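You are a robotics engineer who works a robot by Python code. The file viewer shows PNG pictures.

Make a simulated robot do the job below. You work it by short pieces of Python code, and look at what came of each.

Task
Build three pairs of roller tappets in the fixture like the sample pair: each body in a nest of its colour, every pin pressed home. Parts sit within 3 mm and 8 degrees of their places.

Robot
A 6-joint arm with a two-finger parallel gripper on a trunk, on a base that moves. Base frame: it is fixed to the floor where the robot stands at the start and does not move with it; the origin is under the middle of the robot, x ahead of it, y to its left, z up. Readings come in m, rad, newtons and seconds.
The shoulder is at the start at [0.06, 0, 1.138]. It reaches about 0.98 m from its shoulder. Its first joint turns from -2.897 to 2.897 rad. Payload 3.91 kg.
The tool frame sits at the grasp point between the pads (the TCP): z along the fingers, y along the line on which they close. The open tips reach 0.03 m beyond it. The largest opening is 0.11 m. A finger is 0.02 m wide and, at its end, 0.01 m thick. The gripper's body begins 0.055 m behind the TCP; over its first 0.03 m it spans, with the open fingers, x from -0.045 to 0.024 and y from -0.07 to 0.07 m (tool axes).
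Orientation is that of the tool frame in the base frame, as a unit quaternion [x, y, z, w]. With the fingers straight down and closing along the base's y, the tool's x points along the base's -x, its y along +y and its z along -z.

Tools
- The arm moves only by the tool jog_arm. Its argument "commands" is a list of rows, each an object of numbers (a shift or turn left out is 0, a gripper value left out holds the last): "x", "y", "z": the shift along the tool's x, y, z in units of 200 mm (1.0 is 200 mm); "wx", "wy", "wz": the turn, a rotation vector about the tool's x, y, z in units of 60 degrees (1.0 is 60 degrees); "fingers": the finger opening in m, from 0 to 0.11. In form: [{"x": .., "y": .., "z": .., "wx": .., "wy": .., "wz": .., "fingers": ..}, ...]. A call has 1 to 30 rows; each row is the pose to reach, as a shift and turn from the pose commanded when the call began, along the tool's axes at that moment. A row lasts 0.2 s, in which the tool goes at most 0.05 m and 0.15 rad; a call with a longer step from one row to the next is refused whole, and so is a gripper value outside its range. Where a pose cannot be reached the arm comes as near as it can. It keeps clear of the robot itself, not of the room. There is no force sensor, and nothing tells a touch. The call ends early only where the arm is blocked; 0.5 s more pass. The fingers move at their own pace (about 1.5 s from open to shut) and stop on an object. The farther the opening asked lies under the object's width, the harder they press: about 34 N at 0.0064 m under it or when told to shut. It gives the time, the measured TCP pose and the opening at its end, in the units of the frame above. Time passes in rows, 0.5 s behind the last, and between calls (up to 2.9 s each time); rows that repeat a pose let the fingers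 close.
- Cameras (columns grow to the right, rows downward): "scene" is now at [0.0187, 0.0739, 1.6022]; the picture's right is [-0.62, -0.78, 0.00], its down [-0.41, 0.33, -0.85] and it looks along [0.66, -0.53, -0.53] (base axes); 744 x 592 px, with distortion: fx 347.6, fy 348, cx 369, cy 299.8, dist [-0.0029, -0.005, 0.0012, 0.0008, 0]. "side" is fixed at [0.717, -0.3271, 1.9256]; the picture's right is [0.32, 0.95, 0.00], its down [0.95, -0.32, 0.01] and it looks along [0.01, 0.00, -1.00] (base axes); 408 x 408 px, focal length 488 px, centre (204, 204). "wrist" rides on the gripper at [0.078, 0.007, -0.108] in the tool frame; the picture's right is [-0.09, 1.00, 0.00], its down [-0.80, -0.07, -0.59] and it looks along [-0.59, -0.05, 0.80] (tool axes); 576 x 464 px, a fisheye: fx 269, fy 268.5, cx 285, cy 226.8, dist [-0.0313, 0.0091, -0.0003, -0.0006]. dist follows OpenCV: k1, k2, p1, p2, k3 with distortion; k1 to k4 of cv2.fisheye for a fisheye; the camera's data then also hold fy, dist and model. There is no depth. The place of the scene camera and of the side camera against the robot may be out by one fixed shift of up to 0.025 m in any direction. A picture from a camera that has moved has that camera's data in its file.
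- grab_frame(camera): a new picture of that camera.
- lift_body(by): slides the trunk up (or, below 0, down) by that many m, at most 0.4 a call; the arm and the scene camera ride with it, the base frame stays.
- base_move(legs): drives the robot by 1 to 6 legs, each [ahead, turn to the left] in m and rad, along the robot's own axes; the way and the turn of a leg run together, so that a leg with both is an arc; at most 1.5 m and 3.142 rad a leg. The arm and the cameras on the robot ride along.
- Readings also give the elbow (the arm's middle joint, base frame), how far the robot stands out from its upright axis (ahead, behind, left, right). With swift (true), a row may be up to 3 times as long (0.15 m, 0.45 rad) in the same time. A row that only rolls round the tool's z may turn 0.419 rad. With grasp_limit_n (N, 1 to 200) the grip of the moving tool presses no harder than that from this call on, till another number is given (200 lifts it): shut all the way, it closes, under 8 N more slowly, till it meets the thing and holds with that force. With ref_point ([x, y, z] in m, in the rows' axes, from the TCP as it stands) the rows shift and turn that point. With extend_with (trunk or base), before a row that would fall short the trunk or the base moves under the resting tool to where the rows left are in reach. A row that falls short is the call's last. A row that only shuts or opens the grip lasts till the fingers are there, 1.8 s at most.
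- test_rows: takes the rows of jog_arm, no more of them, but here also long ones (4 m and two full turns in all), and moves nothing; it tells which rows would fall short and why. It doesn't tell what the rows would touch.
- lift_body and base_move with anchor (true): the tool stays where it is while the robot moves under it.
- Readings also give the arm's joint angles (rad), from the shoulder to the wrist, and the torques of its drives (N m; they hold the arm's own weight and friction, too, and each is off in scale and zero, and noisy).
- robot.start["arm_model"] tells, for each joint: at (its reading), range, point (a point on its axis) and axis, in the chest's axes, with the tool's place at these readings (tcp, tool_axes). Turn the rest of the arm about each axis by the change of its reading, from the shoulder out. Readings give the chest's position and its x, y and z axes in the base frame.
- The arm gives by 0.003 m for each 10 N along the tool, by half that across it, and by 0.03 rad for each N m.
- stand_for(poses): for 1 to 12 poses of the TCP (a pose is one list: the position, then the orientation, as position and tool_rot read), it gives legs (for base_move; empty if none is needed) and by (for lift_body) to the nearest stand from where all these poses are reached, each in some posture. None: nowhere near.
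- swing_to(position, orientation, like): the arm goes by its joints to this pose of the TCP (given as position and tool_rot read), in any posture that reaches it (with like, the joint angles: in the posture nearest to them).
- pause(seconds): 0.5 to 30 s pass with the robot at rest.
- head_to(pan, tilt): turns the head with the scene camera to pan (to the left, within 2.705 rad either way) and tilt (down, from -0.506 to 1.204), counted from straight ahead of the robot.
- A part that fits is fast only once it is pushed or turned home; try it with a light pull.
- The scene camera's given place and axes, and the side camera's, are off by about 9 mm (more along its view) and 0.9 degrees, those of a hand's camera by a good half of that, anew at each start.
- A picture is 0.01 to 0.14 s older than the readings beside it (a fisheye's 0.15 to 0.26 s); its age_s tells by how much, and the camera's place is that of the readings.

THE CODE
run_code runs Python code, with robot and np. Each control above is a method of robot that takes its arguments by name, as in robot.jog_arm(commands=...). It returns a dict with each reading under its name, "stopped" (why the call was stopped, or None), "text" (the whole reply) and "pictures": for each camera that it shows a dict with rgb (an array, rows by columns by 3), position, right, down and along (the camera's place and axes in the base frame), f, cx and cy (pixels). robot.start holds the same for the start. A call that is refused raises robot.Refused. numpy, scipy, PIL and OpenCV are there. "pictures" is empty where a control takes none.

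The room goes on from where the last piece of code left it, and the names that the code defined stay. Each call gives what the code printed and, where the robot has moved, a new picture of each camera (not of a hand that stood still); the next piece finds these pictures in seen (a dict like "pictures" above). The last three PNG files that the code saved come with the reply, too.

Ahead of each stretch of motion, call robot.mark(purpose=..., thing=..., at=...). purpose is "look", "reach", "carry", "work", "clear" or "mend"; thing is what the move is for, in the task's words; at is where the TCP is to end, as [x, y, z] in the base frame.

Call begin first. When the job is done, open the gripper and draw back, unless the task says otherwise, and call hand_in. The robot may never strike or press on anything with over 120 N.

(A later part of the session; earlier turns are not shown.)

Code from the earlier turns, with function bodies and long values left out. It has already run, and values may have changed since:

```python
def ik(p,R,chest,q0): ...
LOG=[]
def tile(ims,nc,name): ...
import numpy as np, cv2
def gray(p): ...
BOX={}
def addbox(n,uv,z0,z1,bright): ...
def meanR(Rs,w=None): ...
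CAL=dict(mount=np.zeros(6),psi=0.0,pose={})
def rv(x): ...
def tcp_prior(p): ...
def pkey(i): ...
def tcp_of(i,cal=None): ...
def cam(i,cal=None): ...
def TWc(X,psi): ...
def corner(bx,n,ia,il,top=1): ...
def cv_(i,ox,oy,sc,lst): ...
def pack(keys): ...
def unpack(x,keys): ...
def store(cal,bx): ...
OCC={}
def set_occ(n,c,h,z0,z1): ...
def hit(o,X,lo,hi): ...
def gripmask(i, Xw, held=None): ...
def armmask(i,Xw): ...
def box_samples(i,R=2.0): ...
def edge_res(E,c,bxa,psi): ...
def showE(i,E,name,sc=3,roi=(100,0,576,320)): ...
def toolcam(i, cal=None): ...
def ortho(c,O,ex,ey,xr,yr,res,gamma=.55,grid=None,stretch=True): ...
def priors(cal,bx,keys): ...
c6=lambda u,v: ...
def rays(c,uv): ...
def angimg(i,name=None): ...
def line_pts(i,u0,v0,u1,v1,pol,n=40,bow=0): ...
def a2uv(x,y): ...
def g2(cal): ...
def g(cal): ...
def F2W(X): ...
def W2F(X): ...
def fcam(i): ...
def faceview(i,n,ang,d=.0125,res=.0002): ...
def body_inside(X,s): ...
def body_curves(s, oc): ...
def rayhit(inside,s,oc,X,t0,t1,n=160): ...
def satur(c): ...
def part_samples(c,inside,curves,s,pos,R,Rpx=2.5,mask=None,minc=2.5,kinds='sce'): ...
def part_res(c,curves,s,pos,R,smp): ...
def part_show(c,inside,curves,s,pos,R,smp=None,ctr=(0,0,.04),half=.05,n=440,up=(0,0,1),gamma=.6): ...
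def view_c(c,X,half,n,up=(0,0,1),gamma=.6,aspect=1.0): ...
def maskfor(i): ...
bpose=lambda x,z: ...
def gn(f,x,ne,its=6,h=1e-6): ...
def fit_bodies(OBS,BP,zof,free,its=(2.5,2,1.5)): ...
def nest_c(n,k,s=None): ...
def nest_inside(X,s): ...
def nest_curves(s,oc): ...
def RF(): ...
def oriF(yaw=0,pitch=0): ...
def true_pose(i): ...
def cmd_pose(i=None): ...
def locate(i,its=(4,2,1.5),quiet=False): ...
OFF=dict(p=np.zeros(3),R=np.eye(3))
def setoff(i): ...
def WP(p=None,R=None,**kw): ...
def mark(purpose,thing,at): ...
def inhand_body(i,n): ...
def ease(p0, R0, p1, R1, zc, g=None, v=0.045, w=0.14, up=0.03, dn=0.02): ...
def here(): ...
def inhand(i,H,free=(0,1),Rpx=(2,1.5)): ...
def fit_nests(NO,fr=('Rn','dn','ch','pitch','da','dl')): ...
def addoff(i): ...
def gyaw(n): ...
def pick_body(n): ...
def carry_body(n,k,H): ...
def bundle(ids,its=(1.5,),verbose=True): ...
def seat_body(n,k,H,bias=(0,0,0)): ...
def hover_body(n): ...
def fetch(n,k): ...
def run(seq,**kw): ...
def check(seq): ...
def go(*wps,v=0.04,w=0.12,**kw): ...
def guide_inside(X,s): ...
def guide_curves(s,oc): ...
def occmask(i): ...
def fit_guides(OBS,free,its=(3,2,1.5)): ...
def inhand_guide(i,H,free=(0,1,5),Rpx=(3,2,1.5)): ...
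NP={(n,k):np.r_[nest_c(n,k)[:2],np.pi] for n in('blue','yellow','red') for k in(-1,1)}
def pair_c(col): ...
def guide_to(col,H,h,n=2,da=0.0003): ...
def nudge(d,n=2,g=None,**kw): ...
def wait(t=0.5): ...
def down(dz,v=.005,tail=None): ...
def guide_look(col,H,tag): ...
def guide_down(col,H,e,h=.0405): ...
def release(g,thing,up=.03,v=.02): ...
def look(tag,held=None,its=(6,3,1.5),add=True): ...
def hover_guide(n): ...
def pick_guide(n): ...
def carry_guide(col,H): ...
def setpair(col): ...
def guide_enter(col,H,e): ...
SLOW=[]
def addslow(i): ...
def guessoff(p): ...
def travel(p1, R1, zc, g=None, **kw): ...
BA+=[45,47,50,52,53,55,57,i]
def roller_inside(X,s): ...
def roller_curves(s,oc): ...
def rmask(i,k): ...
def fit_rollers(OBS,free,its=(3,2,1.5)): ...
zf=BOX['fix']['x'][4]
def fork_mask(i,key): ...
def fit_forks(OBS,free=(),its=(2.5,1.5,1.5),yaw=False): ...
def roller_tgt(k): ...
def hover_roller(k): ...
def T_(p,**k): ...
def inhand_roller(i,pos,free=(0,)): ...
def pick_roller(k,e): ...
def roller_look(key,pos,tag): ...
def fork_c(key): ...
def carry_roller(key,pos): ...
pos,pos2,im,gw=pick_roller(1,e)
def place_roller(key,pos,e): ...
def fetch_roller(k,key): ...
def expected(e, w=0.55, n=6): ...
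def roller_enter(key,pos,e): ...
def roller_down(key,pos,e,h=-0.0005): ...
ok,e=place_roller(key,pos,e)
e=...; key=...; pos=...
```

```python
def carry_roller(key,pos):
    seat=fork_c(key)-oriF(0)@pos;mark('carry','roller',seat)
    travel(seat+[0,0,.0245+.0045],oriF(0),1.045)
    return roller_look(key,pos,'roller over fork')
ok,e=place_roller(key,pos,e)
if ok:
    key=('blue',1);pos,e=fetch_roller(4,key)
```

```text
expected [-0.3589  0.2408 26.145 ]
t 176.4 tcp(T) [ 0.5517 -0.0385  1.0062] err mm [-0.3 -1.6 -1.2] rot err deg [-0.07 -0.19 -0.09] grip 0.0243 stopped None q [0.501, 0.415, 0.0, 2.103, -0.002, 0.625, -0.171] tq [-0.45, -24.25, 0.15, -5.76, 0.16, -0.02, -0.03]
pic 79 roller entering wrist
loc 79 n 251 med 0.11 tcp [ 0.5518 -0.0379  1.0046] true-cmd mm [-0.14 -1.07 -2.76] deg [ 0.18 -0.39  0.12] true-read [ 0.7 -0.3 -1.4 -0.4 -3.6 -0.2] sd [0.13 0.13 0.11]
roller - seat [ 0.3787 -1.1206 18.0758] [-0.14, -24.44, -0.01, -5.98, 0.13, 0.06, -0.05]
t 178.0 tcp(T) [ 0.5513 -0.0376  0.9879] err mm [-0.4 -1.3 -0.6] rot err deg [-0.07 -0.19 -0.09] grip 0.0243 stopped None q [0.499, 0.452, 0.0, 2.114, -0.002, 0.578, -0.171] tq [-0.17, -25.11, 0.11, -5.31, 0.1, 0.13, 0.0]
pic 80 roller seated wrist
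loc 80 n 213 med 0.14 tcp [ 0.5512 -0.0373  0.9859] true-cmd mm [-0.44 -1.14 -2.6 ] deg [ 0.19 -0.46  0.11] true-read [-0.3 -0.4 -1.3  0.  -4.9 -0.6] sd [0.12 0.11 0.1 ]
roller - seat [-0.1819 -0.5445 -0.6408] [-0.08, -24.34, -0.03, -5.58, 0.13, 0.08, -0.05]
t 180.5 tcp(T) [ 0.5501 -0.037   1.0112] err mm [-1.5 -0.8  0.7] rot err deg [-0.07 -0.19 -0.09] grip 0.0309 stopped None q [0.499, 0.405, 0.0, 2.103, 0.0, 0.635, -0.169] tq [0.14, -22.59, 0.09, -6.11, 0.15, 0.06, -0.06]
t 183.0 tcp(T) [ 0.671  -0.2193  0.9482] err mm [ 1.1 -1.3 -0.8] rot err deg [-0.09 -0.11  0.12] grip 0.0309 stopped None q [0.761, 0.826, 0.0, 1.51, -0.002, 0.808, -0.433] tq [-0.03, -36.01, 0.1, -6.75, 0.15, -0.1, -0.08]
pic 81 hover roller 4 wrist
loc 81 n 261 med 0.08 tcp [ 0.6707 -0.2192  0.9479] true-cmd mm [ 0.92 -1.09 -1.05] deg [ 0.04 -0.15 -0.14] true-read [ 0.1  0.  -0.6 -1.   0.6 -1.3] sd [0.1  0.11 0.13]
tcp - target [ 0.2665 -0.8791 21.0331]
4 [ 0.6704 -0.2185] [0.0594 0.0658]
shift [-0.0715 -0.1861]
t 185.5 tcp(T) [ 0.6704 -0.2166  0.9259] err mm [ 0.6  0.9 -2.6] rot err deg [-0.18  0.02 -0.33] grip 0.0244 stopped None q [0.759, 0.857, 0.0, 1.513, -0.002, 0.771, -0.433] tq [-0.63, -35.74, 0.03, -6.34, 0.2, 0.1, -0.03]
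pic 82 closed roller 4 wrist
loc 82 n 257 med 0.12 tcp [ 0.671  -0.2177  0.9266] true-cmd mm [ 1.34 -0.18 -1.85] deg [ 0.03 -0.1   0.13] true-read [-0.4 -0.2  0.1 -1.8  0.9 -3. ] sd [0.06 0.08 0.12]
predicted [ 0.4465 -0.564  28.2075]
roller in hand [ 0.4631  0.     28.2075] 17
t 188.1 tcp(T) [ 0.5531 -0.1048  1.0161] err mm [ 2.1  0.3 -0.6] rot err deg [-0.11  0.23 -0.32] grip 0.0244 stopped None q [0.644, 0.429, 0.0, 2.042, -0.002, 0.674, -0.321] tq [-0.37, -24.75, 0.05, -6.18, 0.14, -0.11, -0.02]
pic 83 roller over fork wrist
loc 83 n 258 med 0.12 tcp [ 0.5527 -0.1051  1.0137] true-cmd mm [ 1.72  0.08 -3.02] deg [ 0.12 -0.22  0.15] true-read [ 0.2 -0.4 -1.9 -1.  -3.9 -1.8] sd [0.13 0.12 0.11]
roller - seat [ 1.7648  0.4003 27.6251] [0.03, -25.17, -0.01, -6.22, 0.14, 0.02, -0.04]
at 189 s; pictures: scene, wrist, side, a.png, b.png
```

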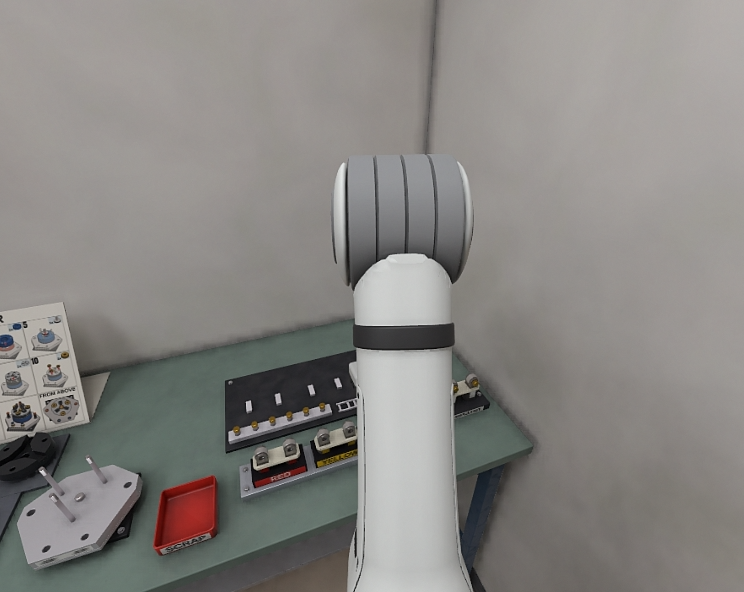

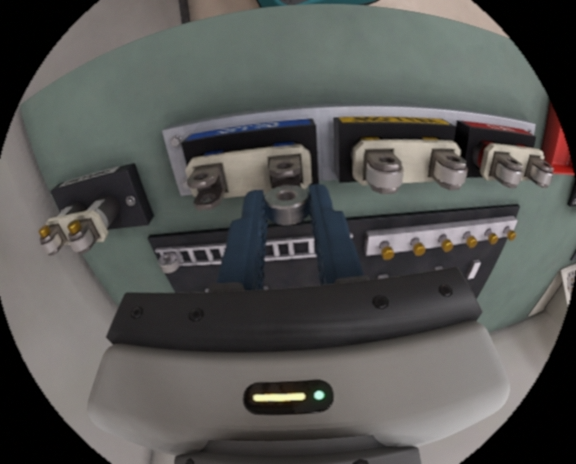

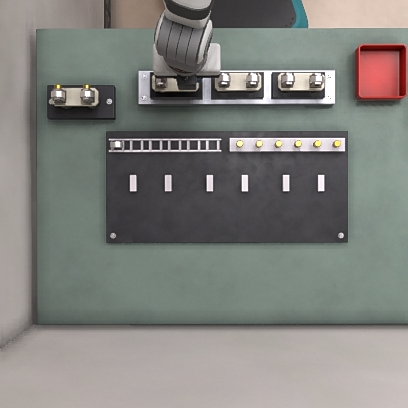

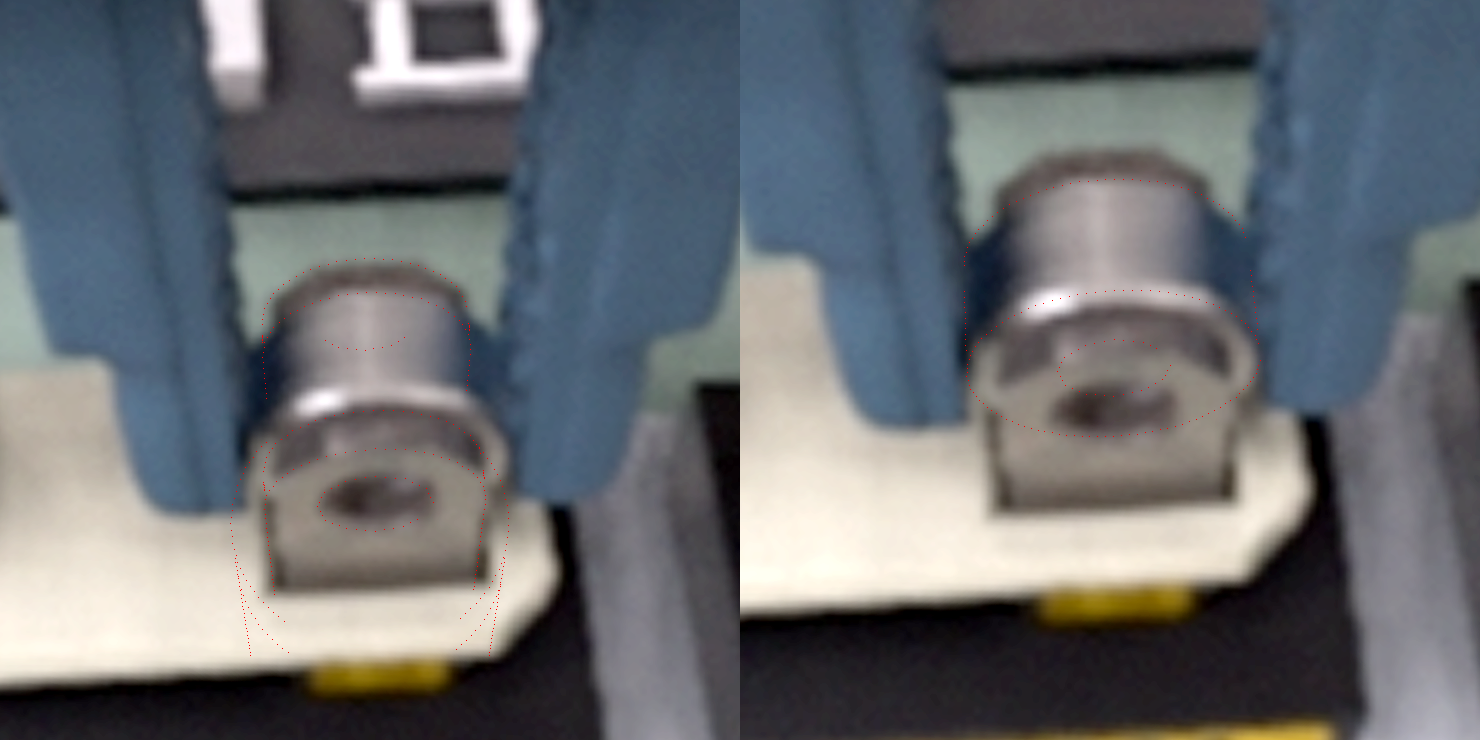

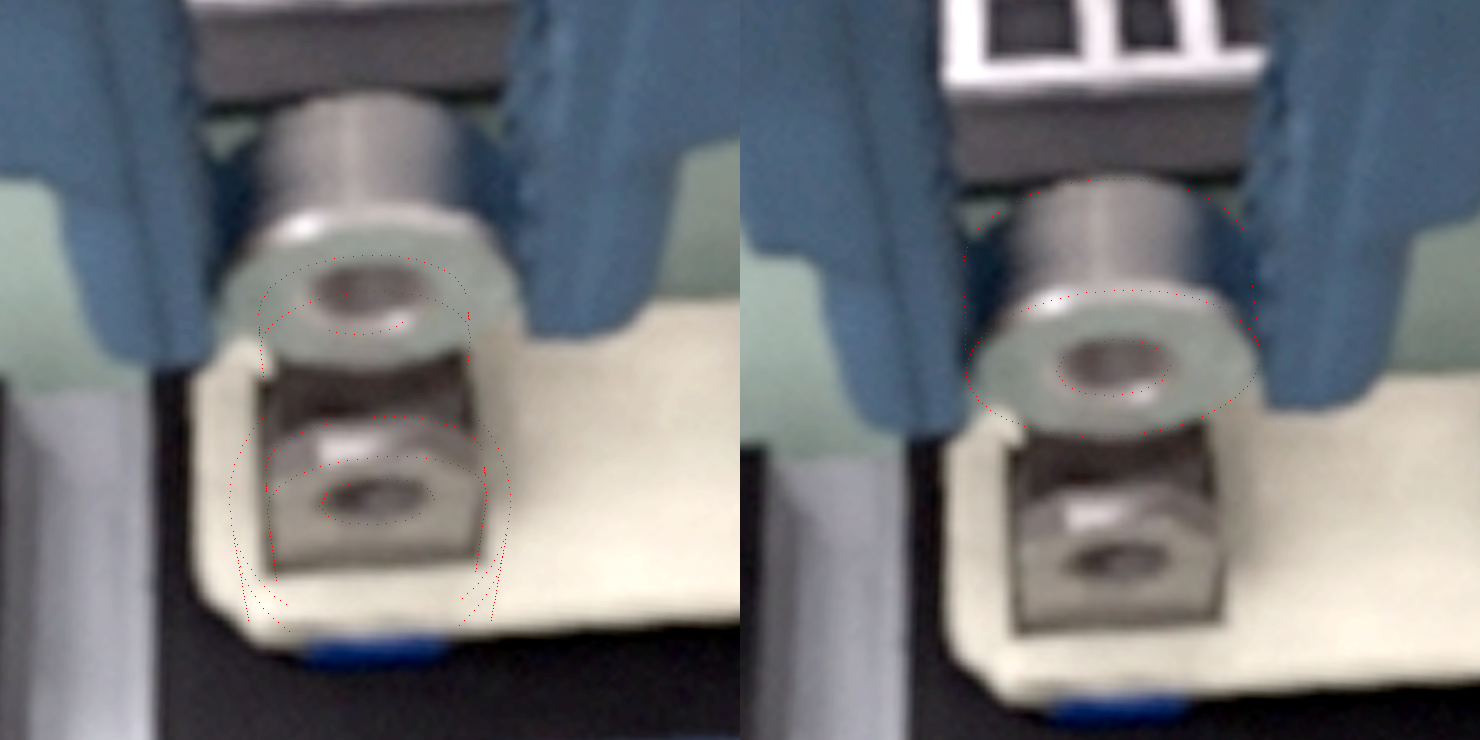

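```python
e[0]+=.0003
ok,e=place_roller(key,pos,e)
if ok:
    key=('blue',-1);pos,e=fetch_roller(5,key)
```

```text
expected [ 1.1658  0.0136 28.0783]
t 189.8 tcp(T) [ 0.5501 -0.1051  1.0059] err mm [ 0.2  0.1 -0.8] rot err deg [-0.13  0.11 -0.32] grip 0.0244 stopped None q [0.648, 0.443, 0.0, 2.053, -0.002, 0.648, -0.323] tq [-0.42, -25.14, 0.12, -6.27, 0.09, 0.15, 0.0]
pic 84 roller entering wrist
loc 84 n 257 med 0.12 tcp [ 0.5506 -0.1053  1.004 ] true-cmd mm [ 0.8  -0.13 -2.69] deg [ 0.11 -0.23  0.15] true-read [ 0.2 -0.5 -1.9 -0.6 -4.6 -2.5] sd [0.12 0.11 0.11]
roller - seat [-0.316  0.169 17.873] [-0.18, -25.52, 0.03, -6.15, 0.14, 0.02, -0.04]
t 191.5 tcp(T) [ 0.5496 -0.1063  0.9866] err mm [-0.9 -1.2 -1.5] rot err deg [-0.13  0.11 -0.32] grip 0.0244 stopped None q [0.649, 0.478, 0.0, 2.063, -0.002, 0.6, -0.325] tq [-0.33, -24.15, 0.04, -5.63, 0.11, 0.33, -0.04]
pic 85 roller seated wrist
loc 85 n 206 med 0.13 tcp [ 0.5503 -0.1059  0.9855] true-cmd mm [-0.21 -0.84 -2.63] deg [ 0.13 -0.34  0.14] true-read [-0.5  0.1 -0.8 -0.7 -6.4 -2.7] sd [0.12 0.1  0.12]
roller - seat [-0.6144 -0.4286 -0.617 ] [0.02, -24.85, 0.13, -5.36, 0.12, 0.23, -0.07]
t 193.4 tcp(T) [ 0.5505 -0.1059  1.01  ] err mm [-0.  -0.8 -0.1] rot err deg [-0.13  0.11 -0.32] grip 0.0305 stopped None q [0.648, 0.436, 0.0, 2.051, -0.002, 0.654, -0.321] tq [-0.41, -23.9, 0.16, -6.12, 0.1, 0.07, -0.01]
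t 195.7 tcp(T) [ 0.6708 -0.2583  0.9484] err mm [ 0.8 -0.2 -1.1] rot err deg [-0.11  0.2  -0.34] grip 0.0305 stopped None q [0.819, 0.859, 0.0, 1.436, -0.002, 0.848, -0.494] tq [0.09, -36.88, 0.05, -7.06, 0.18, -0.03, -0.08]
pic 86 hover roller 5 wrist
loc 86 n 197 med 0.06 tcp [ 0.6701 -0.2583  0.9486] true-cmd mm [ 0.16 -0.17 -0.86] deg [ 0.02 -0.23  0.2 ] true-read [-1.  -0.3 -0.4 -2.9 -3.5 -1.7] sd [0.11 0.14 0.21]
tcp - target [-0.7055  0.0477 21.7146]
5 [ 0.6702 -0.2585] [0.0622 0.0673]
shift [-0.5985 -0.1023]
t 198.3 tcp(T) [ 0.6718 -0.258   0.9271] err mm [ 1.3  0.1 -1.2] rot err deg [-0.13  0.08 -0.34] grip 0.0243 stopped None q [0.817, 0.894, 0.0, 1.436, -0.002, 0.813, -0.492] tq [-0.13, -36.89, 0.06, -6.83, 0.14, 0.01, -0.04]
pic 87 closed roller 5 wrist
loc 87 n 195 med 0.08 tcp [ 0.6707 -0.2585  0.9259] true-cmd mm [ 0.34 -0.3  -2.35] deg [ 0.07 -0.13  0.2 ] true-read [-0.6  0.1 -1.2 -0.9 -1.8 -2. ] sd [0.07 0.12 0.2 ]
predicted [-0.0838  0.1089 27.5107]
roller in hand [ 0.4527  0.     27.5107] 18
t 200.8 tcp(T) [ 0.5506 -0.1638  1.0138] err mm [-0.7 -2.8 -2.4] rot err deg [-0.13  0.12 -0.31] grip 0.0243 stopped None q [0.761, 0.464, 0.0, 1.981, -0.002, 0.7, -0.436] tq [-0.49, -26.22, 0.14, -6.25, 0.16, -0.07, -0.06]
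pic 88 roller over fork wrist
loc 88 n 237 med 0.11 tcp [ 0.5502 -0.1633  1.013 ] true-cmd mm [-1.07 -2.38 -3.17] deg [ 0.18 -0.25  0.15] true-read [-0.7  0.6 -1.3 -0.8 -5.7 -1.2] sd [0.14 0.13 0.12]
roller - seat [-1.1227 -2.0504 27.591 ] [-0.12, -26.53, 0.13, -6.38, 0.12, 0.02, -0.05]
at 201 s; pictures: scene, wrist, side, a.png, b.png
```

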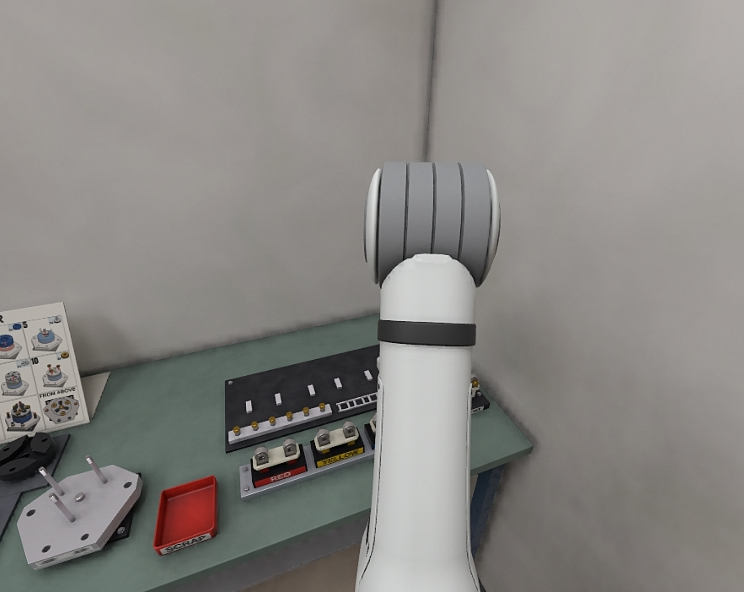

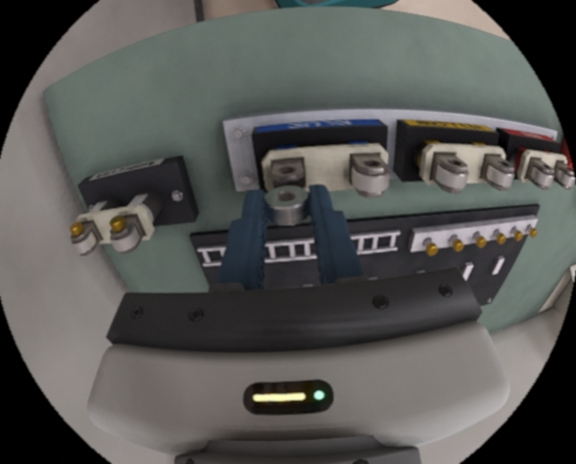

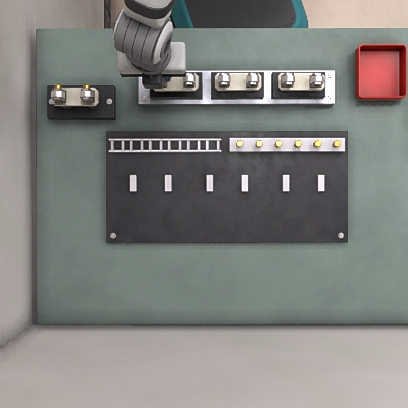

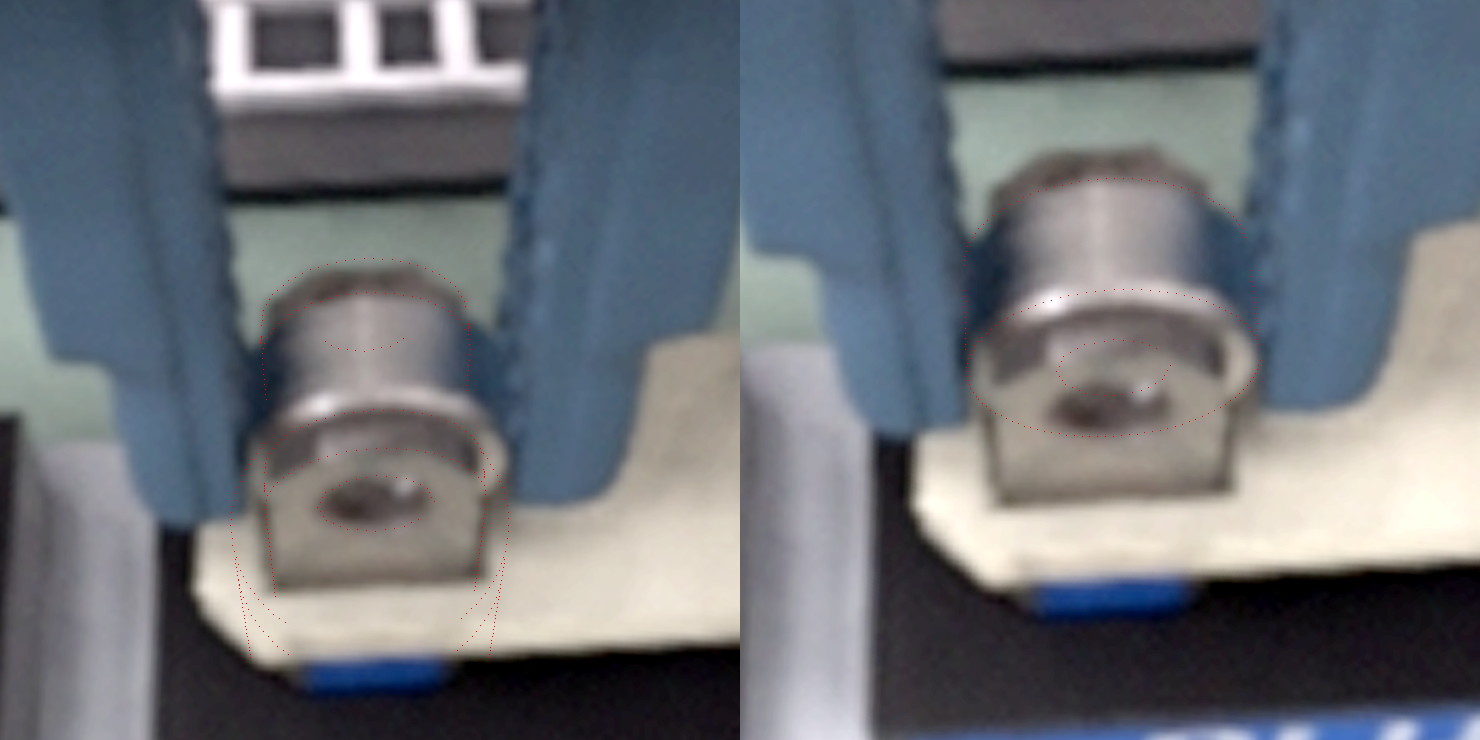

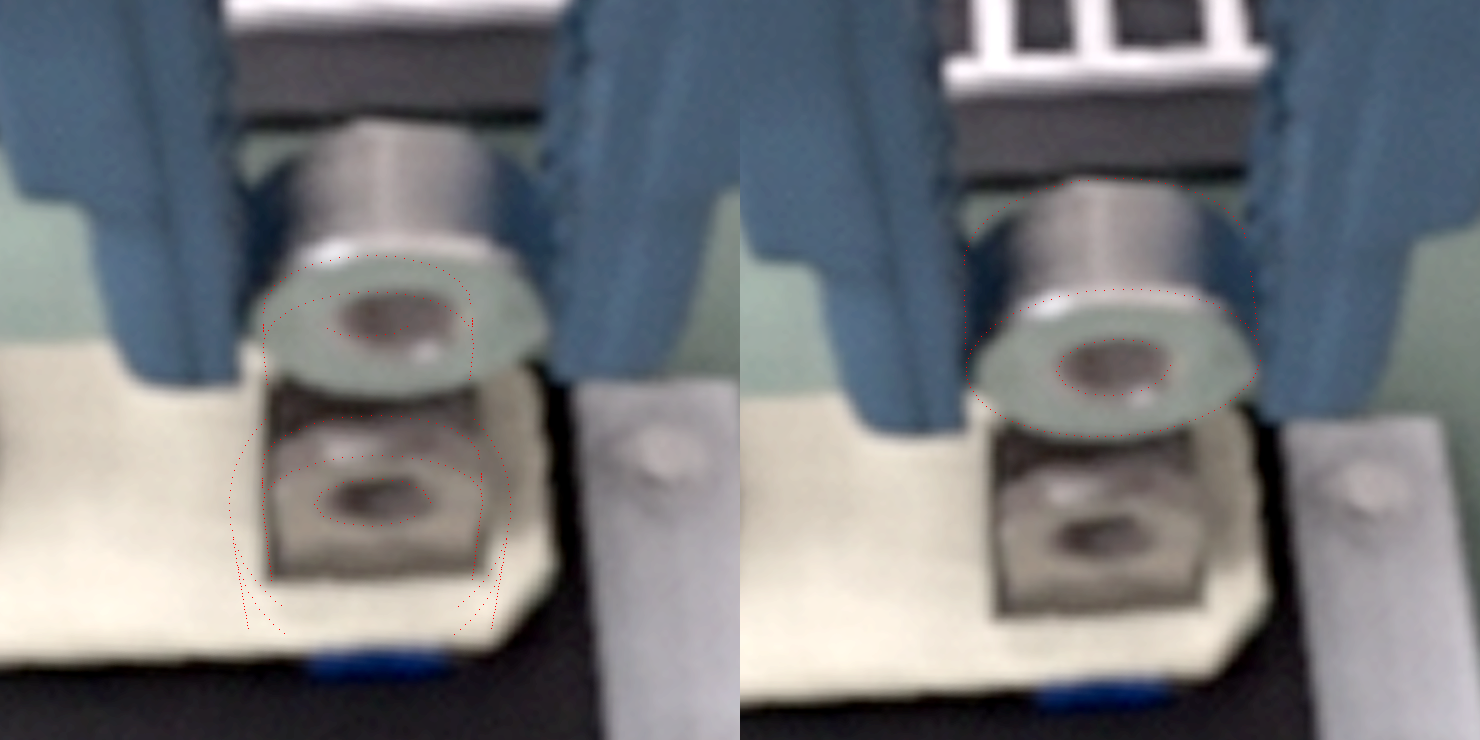

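```python
ok,e=place_roller(key,pos,e)
ims=[view_c(fcam(i),np.array(X),.025,500,(0,0,1),.8)['rgb'] for i,X in((60,(.670,-.003,.905)),(60,(.670,.037,.905)),(57,(.670,.037,.905)),(18,(.670,.197,.905)),(20,(.670,.197,.905)),(85,(.670,-.003,.905)))]
tile(ims,3,'b.png')
```

```text
expected [-0.4069 -1.0551 28.1475]
t 202.4 tcp(T) [ 0.5518 -0.1621  1.0052] err mm [ 0.  -2.1 -0.8] rot err deg [-0.13  0.12 -0.31] grip 0.0243 stopped None q [0.756, 0.482, 0.0, 1.984, -0.002, 0.677, -0.431] tq [0.03, -26.51, 0.01, -6.04, 0.21, -0.1, -0.09]
pic 89 roller entering wrist
loc 89 n 229 med 0.10 tcp [ 0.5517 -0.1611  1.0036] true-cmd mm [-0.02 -1.18 -2.42] deg [ 0.17 -0.23  0.14] true-read [ 0.2  0.4 -1.8  0.5 -5.  -1.6] sd [0.13 0.13 0.12]
roller - seat [ 0.3241  0.2001 18.1928] [-0.15, -26.52, 0.01, -6.25, 0.15, 0.03, -0.04]
t 204.0 tcp(T) [ 0.5509 -0.1616  0.9849] err mm [-0.5 -1.2 -2.5] rot err deg [-0.11  0.24 -0.31] grip 0.0243 stopped None q [0.756, 0.517, 0.0, 1.991, -0.002, 0.635, -0.429] tq [-0.36, -26.81, 0.08, -5.68, 0.17, -0.05, -0.02]
pic 90 roller seated wrist
loc 90 n 199 med 0.10 tcp [ 0.5517 -0.1612  0.9849] true-cmd mm [ 0.41 -0.88 -2.45] deg [ 0.12 -0.24  0.11] true-read [ 0.5  0.3 -1.2 -0.6 -5.5 -2.2] sd [0.11 0.11 0.11]
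roller - seat [ 0.4051  0.043  -0.5087] [-0.61, -25.99, 0.09, -5.68, 0.23, -0.07, -0.02]
t 206.0 tcp(T) [ 0.5519 -0.1618  1.0074] err mm [ 0.5 -1.4 -2. ] rot err deg [-0.02  0.1  -0.31] grip 0.0305 stopped None q [0.756, 0.478, 0.0, 1.981, -0.003, 0.682, -0.431] tq [-0.31, -25.51, -0.04, -6.12, 0.09, 0.1, -0.01]
at 206 s; pictures: scene, wrist, side, a.png, b.png
```

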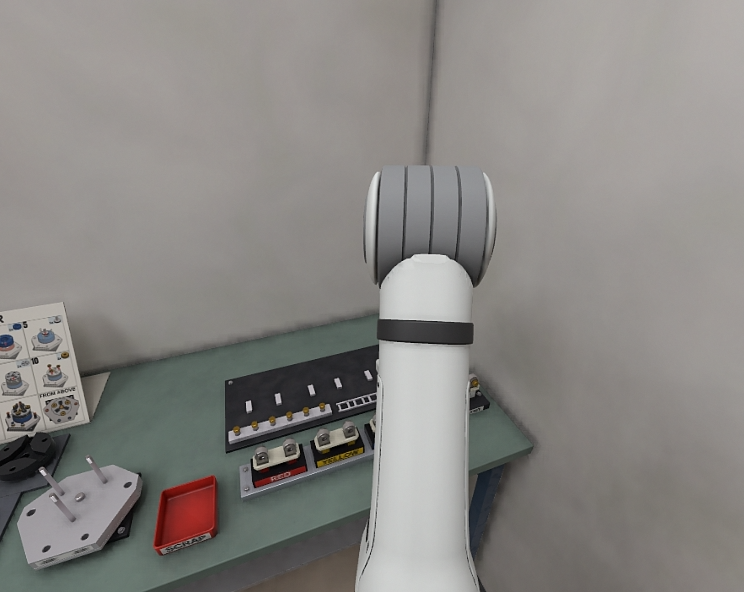

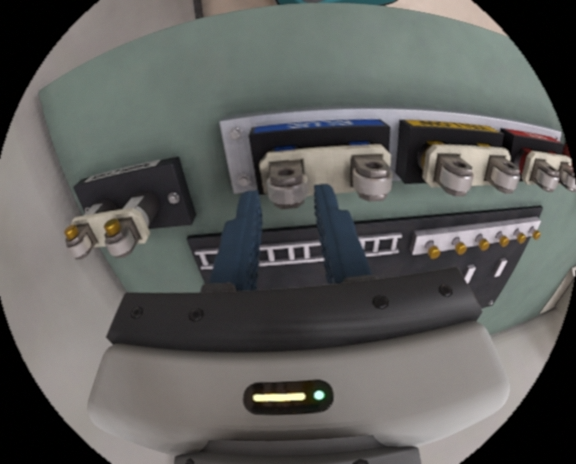

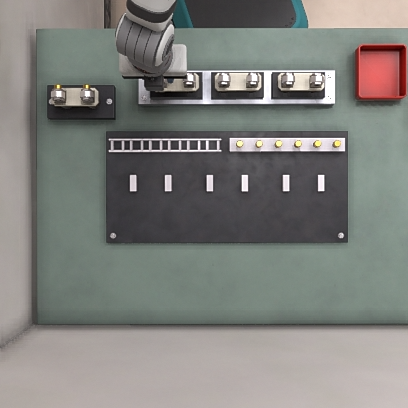

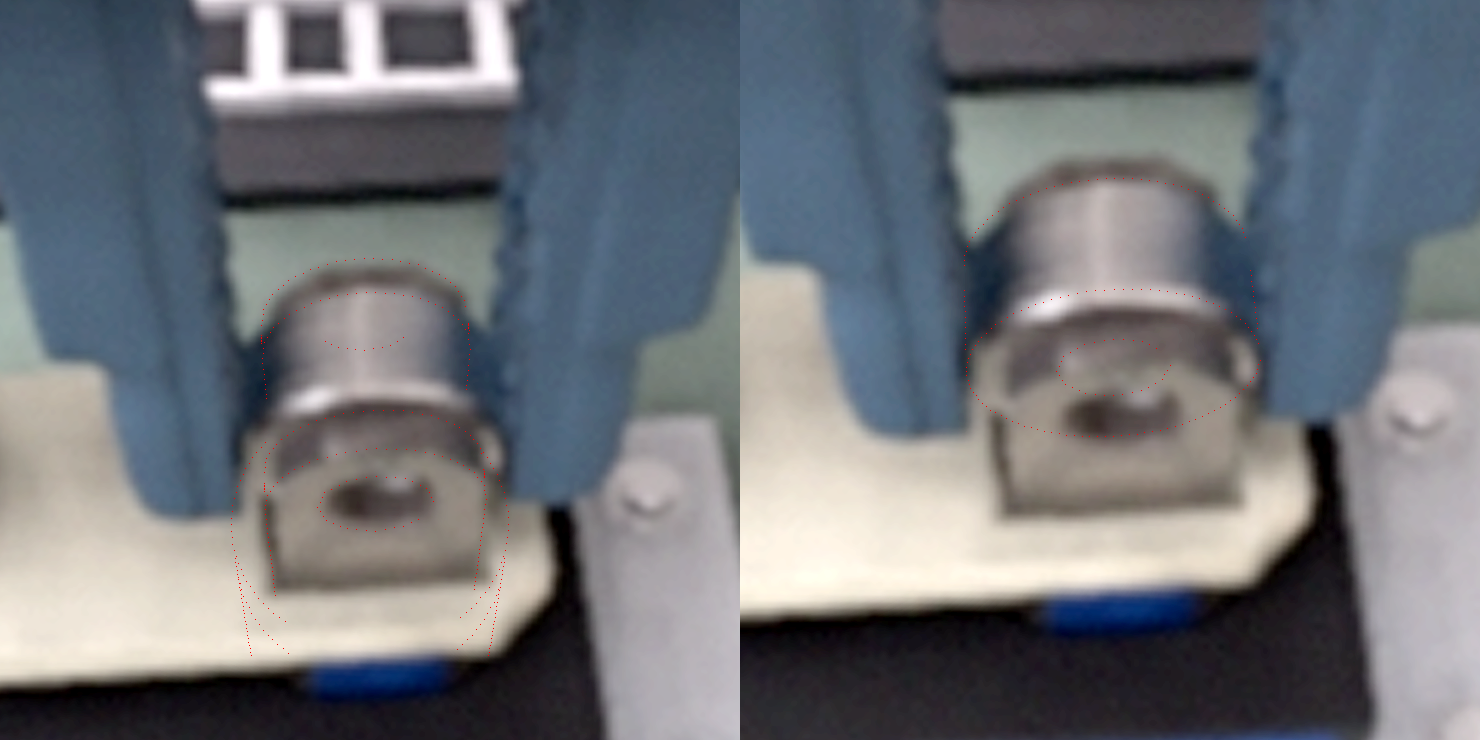

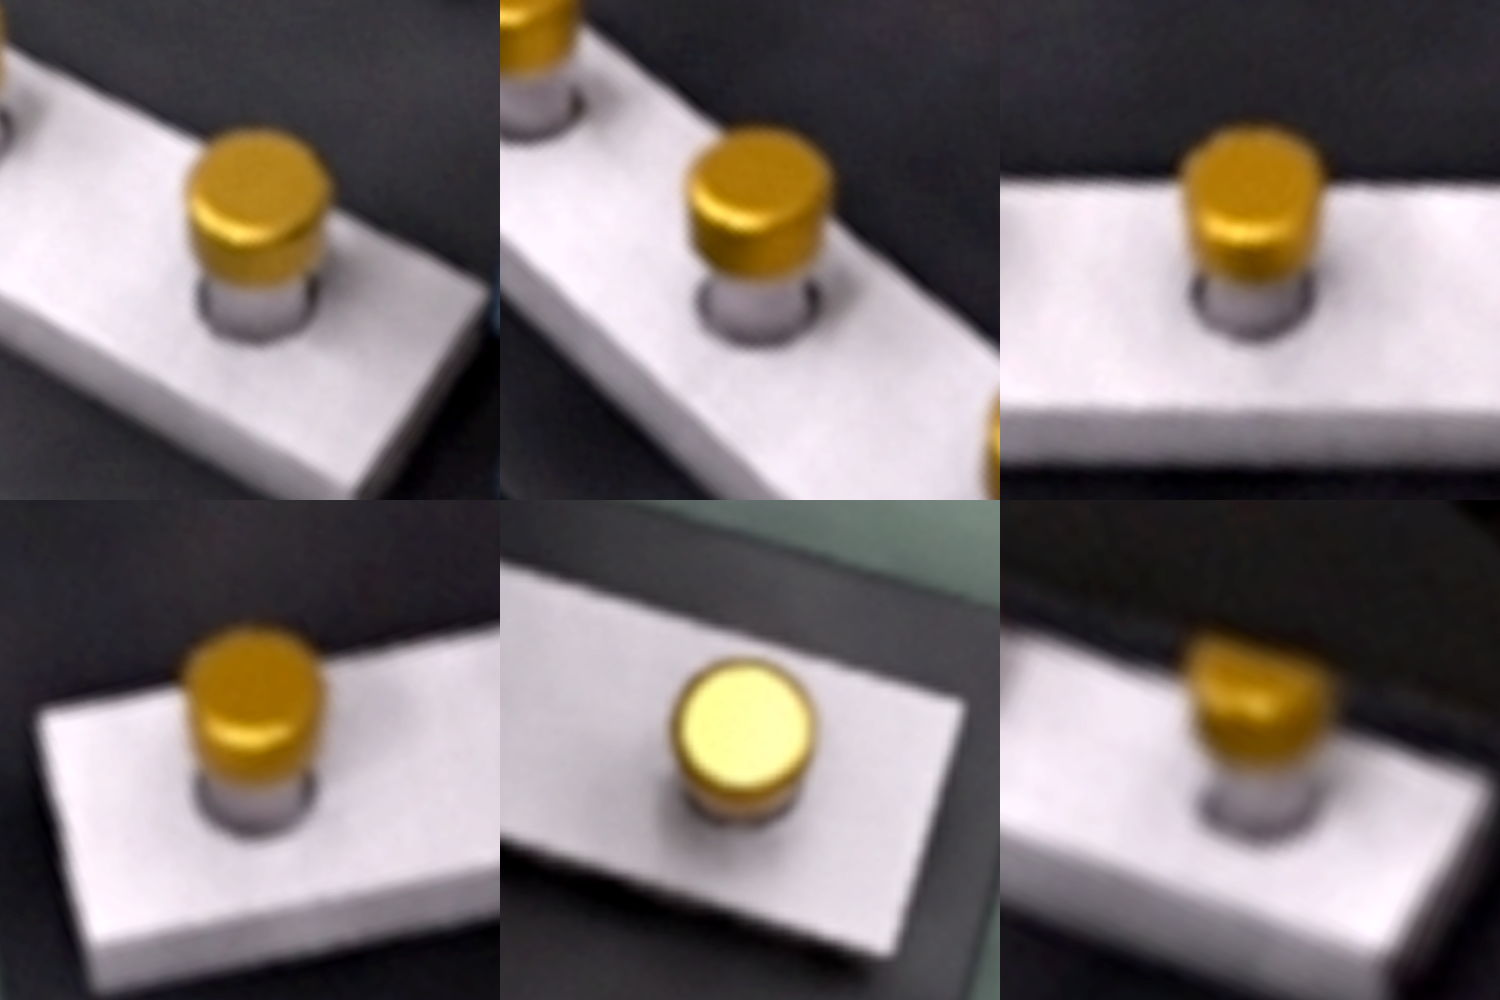

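```python
i,pp,RR=look('after rollers')
OCC.pop('rol')
for j in range(59,i+1):
    if j in(59,60,61,66,68,71,73,76,78,81,83,86,88,i): BA.append(j)
Es=bundle(BA,(1.5,),False);zt=BOX['tray']['x'][4];zf=BOX['fix']['x'][4]
print([ (j,np.round(CAL['pose'][j]*1000,1)) for j in BA[-5:]])
PS=dict(Rh=.0068,z0=.022,z1=.031,c=.001,Rs=.005)
def pin_inside(X,s):
    r=np.hypot(X[...,0],X[...,1]);z=X[...,2]
    return ((r<s['Rs'])&(z>0)&(z<=s['z0']))|((z>s['z0'])&(z<s['z1'])&(r<s['Rh']-np.clip(z-(s['z1']-s['c']),0,None)))
def pin_curves(s,oc):
    t=np.radians(np.arange(-180,180,15));ring=lambda r,z:np.c_[r*np.cos(t),r*np.sin(t),np.full(len(t),z)]
    C=[(ring(s['Rh'],s['z0']),'h0'),(ring(s['Rh'],s['z1']-s['c']),'h1'),(ring(s['Rh']-s['c'],s['z1']),'h2'),(ring(s['Rs'],.001),'t')]
    a0=np.arctan2(oc[1],oc[0]);D=np.hypot(oc[0],oc[1])
    for r,za,zb,k in((s['Rh'],s['z0']+.002,s['z1']-.003,'h3'),(s['Rs'],.002,s['z0']-.002,'t')):
        da=np.arccos(min(.99,r/D))
        for sg in(-1,1): C.append((np.c_[np.full(3,r*np.cos(a0+sg*da)),np.full(3,r*np.sin(a0+sg*da)),np.linspace(za,zb,3)],k))
    return C
def gold(c):
    im=c['rgb'].astype(float);g_=np.clip((im[...,0]+im[...,1])/2-im[...,2],-10,None);return np.repeat(g_[...,None],3,2)
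def head_curves(s,oc): return [(a,'s') for a,k in pin_curves(s,oc) if k[0]=='h']
def head_inside(X,s): return pin_inside(X,s)&(X[...,2]>s['z0'])
PP={k:np.array([.6705,-.0034+.04*k]) for k in range(6)}
def fit_pins(OBS,free,its=(3,2,1.5)):
    names=list(dict.fromkeys(n for i,n in OBS));cs={i:fcam(i) for i,n in OBS};x00=np.r_[[PS[k] for k in free],np.concatenate([PP[n] for n in names])];I=np.eye(3)
    gs={i:dict(c,rgb=gold(c)) for i,c in cs.items()}
    for R_ in its:
        sm=[part_samples(gs[i],head_inside,head_curves,PS,np.r_[PP[n],zt],I,R_,maskfor(i),5) for i,n in OBS];ne=sum(len(s[0]) for s in sm)
        def f(x):
            s=dict(PS,**dict(zip(free,x)));b={n:x[len(free)+2*j:][:2] for j,n in enumerate(names)}
            return np.r_[np.concatenate([part_res(cs[i],head_curves,s,np.r_[b[n],zt],I,q)/.25 for (i,n),q in zip(OBS,sm)]),(x-x00)/.003]
        x,sd=gn(f,np.r_[[PS[k] for k in free],np.concatenate([PP[n] for n in names])],ne)
        PS.update(dict(zip(free,x)))
        for j,n in enumerate(names): PP[n]=x[len(free)+2*j:][:2]
    if free: print({k:round(float(PS[k])*1000,2) for k in PS})
    for j,n in enumerate(names): print(n,PP[n],sd[len(free)+2*j:][:2]*1000)
    return [part_show(cs[i],pin_inside,pin_curves,PS,np.r_[PP[n],zt],I,q,(0,0,.022),.02,370,(1,0,0) if abs(cs[i]['position'][0]-.67)<.04 else (0,0,1)) for (i,n),q in zip(OBS,sm)]
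POBS=[(60,0),(60,1),(60,2),(59,0),(59,1),(67,0),(57,0),(57,1),(57,2),(57,3),(18,5),(18,4),(20,5),(20,4),(20,3),(19,5),(19,4),(19,3),(14,4),(14,3),(14,2),(35,0),(35,1),(35,2),(25,1),(25,2),(25,3),(23,1),(23,0)]
ims=fit_pins(POBS,['Rh','z0','z1']);tile(ims[:12],4,'a.png')
```

```text
pic 91 after rollers wrist
loc 91 n 235 med 0.10 tcp [ 0.5519 -0.1615  1.0055] true-cmd mm [ 0.6  -1.19 -3.82] deg [ 0.13 -0.24  0.14] true-read [ 0.2 -0.1 -1.6 -0.3 -4.9 -1.2] sd [0.13 0.13 0.12]
mount [  2.9361  -2.1003   3.8043 -13.1294   1.0164   9.3495] sd [0.1519 0.1408 0.51   0.3905 0.5192 0.6876] psi 0.06653196004403612
fix [ 0.5155  0.5853 -0.213   0.1964  0.8954] [0.2 0.1 0.2 0.2 0.5]
blue [ 0.5244  0.5761 -0.187  -0.0797  0.9194] [0.2 0.1 0.2 0.1 0.5]
yellow [ 0.5245  0.5762 -0.062   0.0453  0.9194] [0.2 0.1 0.1 0.1 0.5]
red [0.5246 0.5762 0.0629 0.1702 0.9194] [0.2 0.1 0.2 0.2 0.5]
tray [ 0.6404  0.8754 -0.2838  0.2267  0.8849] [0.1 0.2 0.2 0.2 0.5]
strip [ 0.6563  0.6846 -0.0234  0.2167  0.897 ] [0.1 0.1 0.1 0.2 0.5]
[(81, array([ 0.3,  0. , -0.8, -1.2,  0.5, -1. ])), (83, array([ 0.3, -0.3, -1.5, -0.7, -1.7, -1.7])), (86, array([-0.7, -0.4, -0.4, -2.1, -1.8, -1.5])), (88, array([-0.6,  0.8, -0.7, -0.7, -2.9, -1.2])), (91, array([ 0.3,  0.1, -1.1, -0.6, -2.7, -1.3]))]
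{'Rh': 6.16, 'z0': 22.58, 'z1': 31.58, 'c': 1.0, 'Rs': 5.0}
0 [ 0.6704 -0.0034] [0.0259 0.0264]
1 [0.6705 0.0367] [0.0266 0.0261]
2 [0.6705 0.0767] [0.0291 0.0303]
3 [0.6704 0.1167] [0.0259 0.0279]
5 [0.6704 0.1966] [0.0382 0.0339]
4 [0.6705 0.1567] [0.0315 0.0333]
at 206 s; pictures: scene, wrist, side, a.png
```

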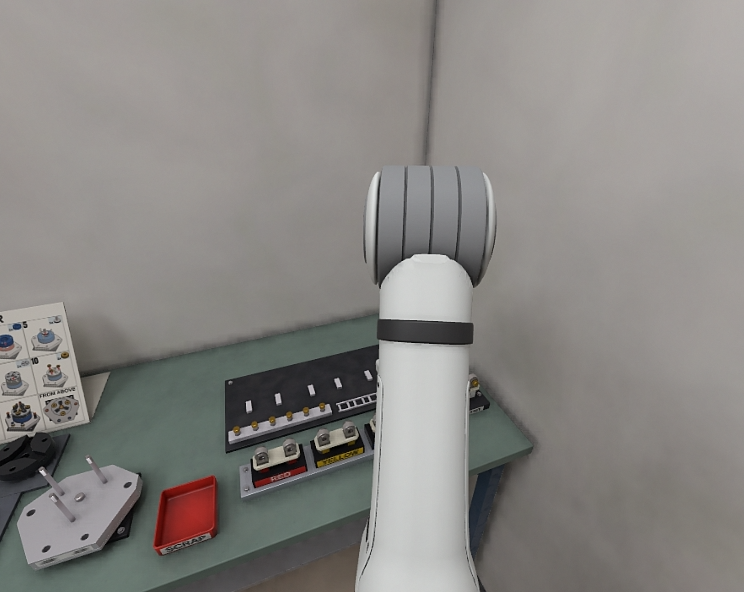

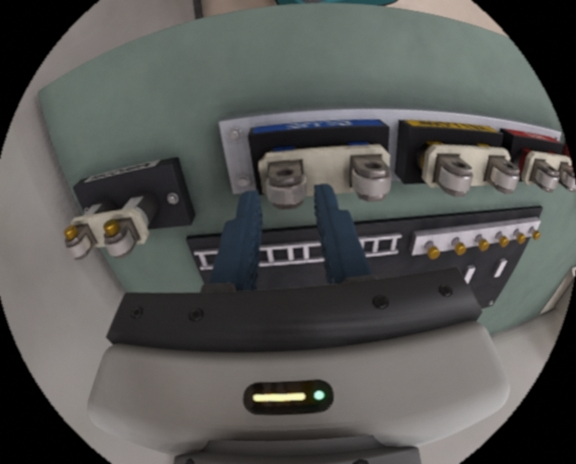

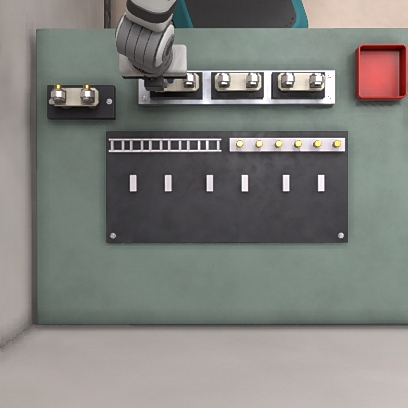

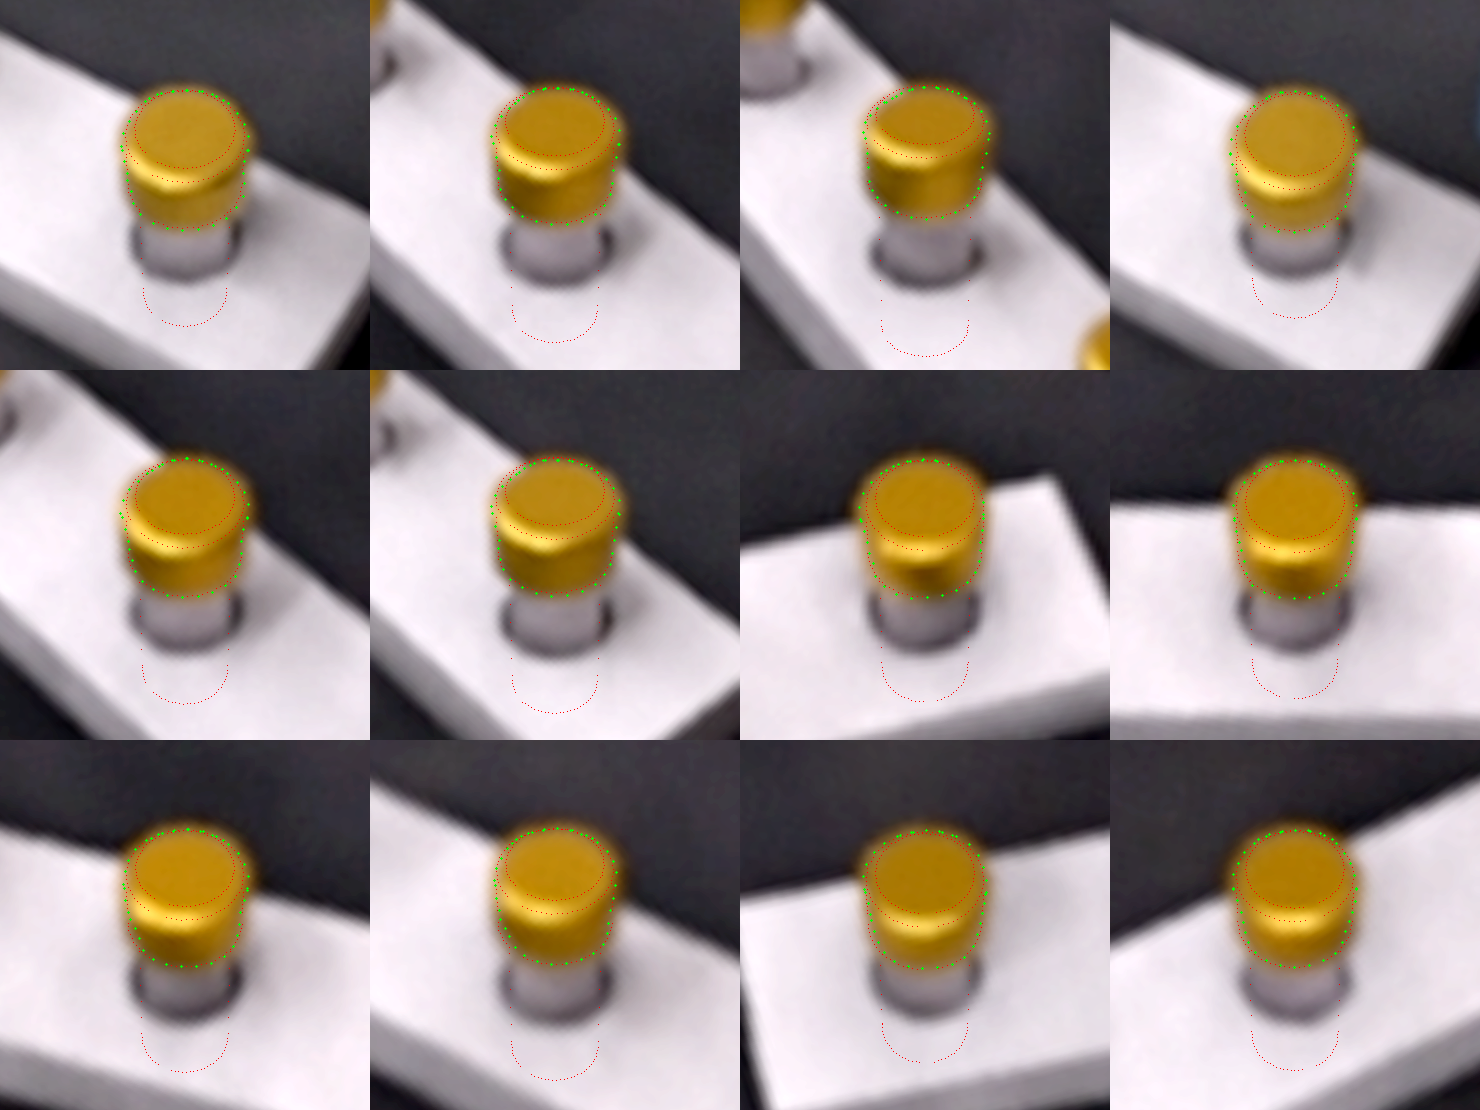

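```python
HD=np.array([-.002,0,.028])
def Wp(p,R): return F2W(p)[0],RF()@R
def solve(p,R,ch,q0):
    return ik(*Wp(p,R),ch,q0)
for bx in(0.0622,0.0,-0.05):
  for dz in(0.0,-.2,-.28,-.35):
    ch=np.array([bx,0,1.139+dz]);out=[]
    for l in(-.161,0.019,.144):
        R=oriF(0,45);q,e,m=solve(np.array([.509,l,.958])-R@HD,R,ch,[.3,0,0,2,0,.4 if dz<-.1 else -.5,0]);out.append('%s e%.0f'%(np.round(q[[1,3,4,5,6]],2),e*1000))
    for l in(-.003,.197):
        R=oriF(-70,-45);q,e,m=solve(np.array([.67,l,.912])-R@HD,R,ch,[.3,.5,0,1.2,0,1.2,1]);out.append('| %s e%.0f'%(np.round(q[[1,3,4,5,6]],2),e*1000))
    print(bx,dz,*out)
```

```text
0.0622 0.0 [ 0.46  2.53 -0.84 -0.68  0.16] e0 [ 0.41  2.74 -0.09 -0.79 -0.  ] e0 [ 0.42  2.68  0.45 -0.75 -0.03] e0 | [1.01 1.37 0.61 1.36 0.59] e0 | [0.95 1.51 0.81 1.16 0.71] e0
0.0622 -0.2 [-0.09  2.39  1.22  0.52 -1.73] e0 [-0.29  2.57  0.68  0.1  -0.75] e0 [-0.23  2.52 -1.23  0.32  1.52] e0 | [0.73 1.32 0.59 1.64 0.78] e0 | [0.65 1.45 0.74 1.41 0.96] e0
0.0622 -0.28 [-0.2   2.25  0.89  0.65 -1.33] e0 [-0.41  2.41  0.18  0.36 -0.23] e0 [-0.35  2.37 -0.69  0.48  0.95] e0 | [0.66 1.21 0.61 1.78 0.88] e0 | [0.58 1.35 0.73 1.54 1.08] e0
0.0622 -0.35 [-0.25  2.1   0.72  0.79 -1.11] e0 [-0.45  2.24  0.12  0.57 -0.16] e0 [-0.39  2.21 -0.51  0.66  0.73] e0 | [0.64 1.06 0.64 1.92 0.99] e0 | [0.54 1.22 0.73 1.67 1.19] e0
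0.0 0.0 [ 0.49  2.43 -0.72 -0.61  0.2 ] e0 [ 0.44  2.58 -0.   -0.67  0.  ] e0 [ 0.46  2.51  0.49 -0.63 -0.11] e0 | [1.13 1.11 0.62 1.45 0.71] e0 | [1.07 1.23 0.79 1.25 0.84] e0
0.0 -0.2 [-0.    2.3   1.24  0.41 -1.63] e0 [-0.13  2.43  0.04  0.05 -0.04] e0 [-0.07  2.37 -1.26  0.3   1.54] e0 | [0.87 1.04 0.63 1.71 0.9 ] e0 | [0.8  1.17 0.74 1.49 1.07] e0
0.0 -0.28 [-0.11  2.17  0.83  0.54 -1.17] e0 [-0.25  2.29  0.01  0.31 -0.01] e0 [-0.18  2.23 -0.71  0.44  0.96] e0 | [0.83 0.91 0.65 1.86 1.01] e0 | [0.75 1.05 0.74 1.62 1.19] e0
0.0 -0.35 [-0.16  2.02  0.64  0.69 -0.94] e0 [-0.3   2.14  0.    0.52 -0.01] e0 [-0.23  2.08 -0.51  0.61  0.73] e0 | [0.84 0.7  0.7  2.01 1.14] e0 | [0.74 0.88 0.75 1.75 1.31] e0
-0.05 0.0 [ 0.52  2.34 -0.65 -0.55  0.24] e0 [ 0.48  2.45  0.06 -0.58 -0.02] e0 [ 0.51  2.37  0.55 -0.55 -0.19] e0 | [1.26 0.82 0.64 1.56 0.83] e0 | [1.2  0.95 0.77 1.36 0.96] e0
-0.05 -0.2 [ 0.07  2.21  1.21  0.34 -1.52] e0 [-0.01  2.31 -0.51  0.07  0.54] e0 [ 0.05  2.24 -1.21  0.3   1.49] e0 | [1.04 0.72 0.66 1.82 1.02] e0 | [0.96 0.87 0.74 1.59 1.18] e0
-0.05 -0.28 [-0.03  2.08  0.76  0.47 -1.04] e0 [-0.12  2.18 -0.11  0.3   0.13] e0 [-0.05  2.11 -0.71  0.44  0.95] e0 | [1.05 0.48 0.71 1.99 1.18] e0 | [0.94 0.69 0.76 1.73 1.32] e0
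-0.05 -0.35 [-0.08  1.94  0.56  0.63 -0.81] e0 [-0.17  2.03 -0.07  0.5   0.09] e0 [-0.1   1.96 -0.51  0.6   0.72] e0 | [1.1  0.2  0.81 2.13 1.36] e12 | [1.07 0.25 0.82 1.96 1.55] e0
at 206 s; pictures: none, as the robot has not moved
```

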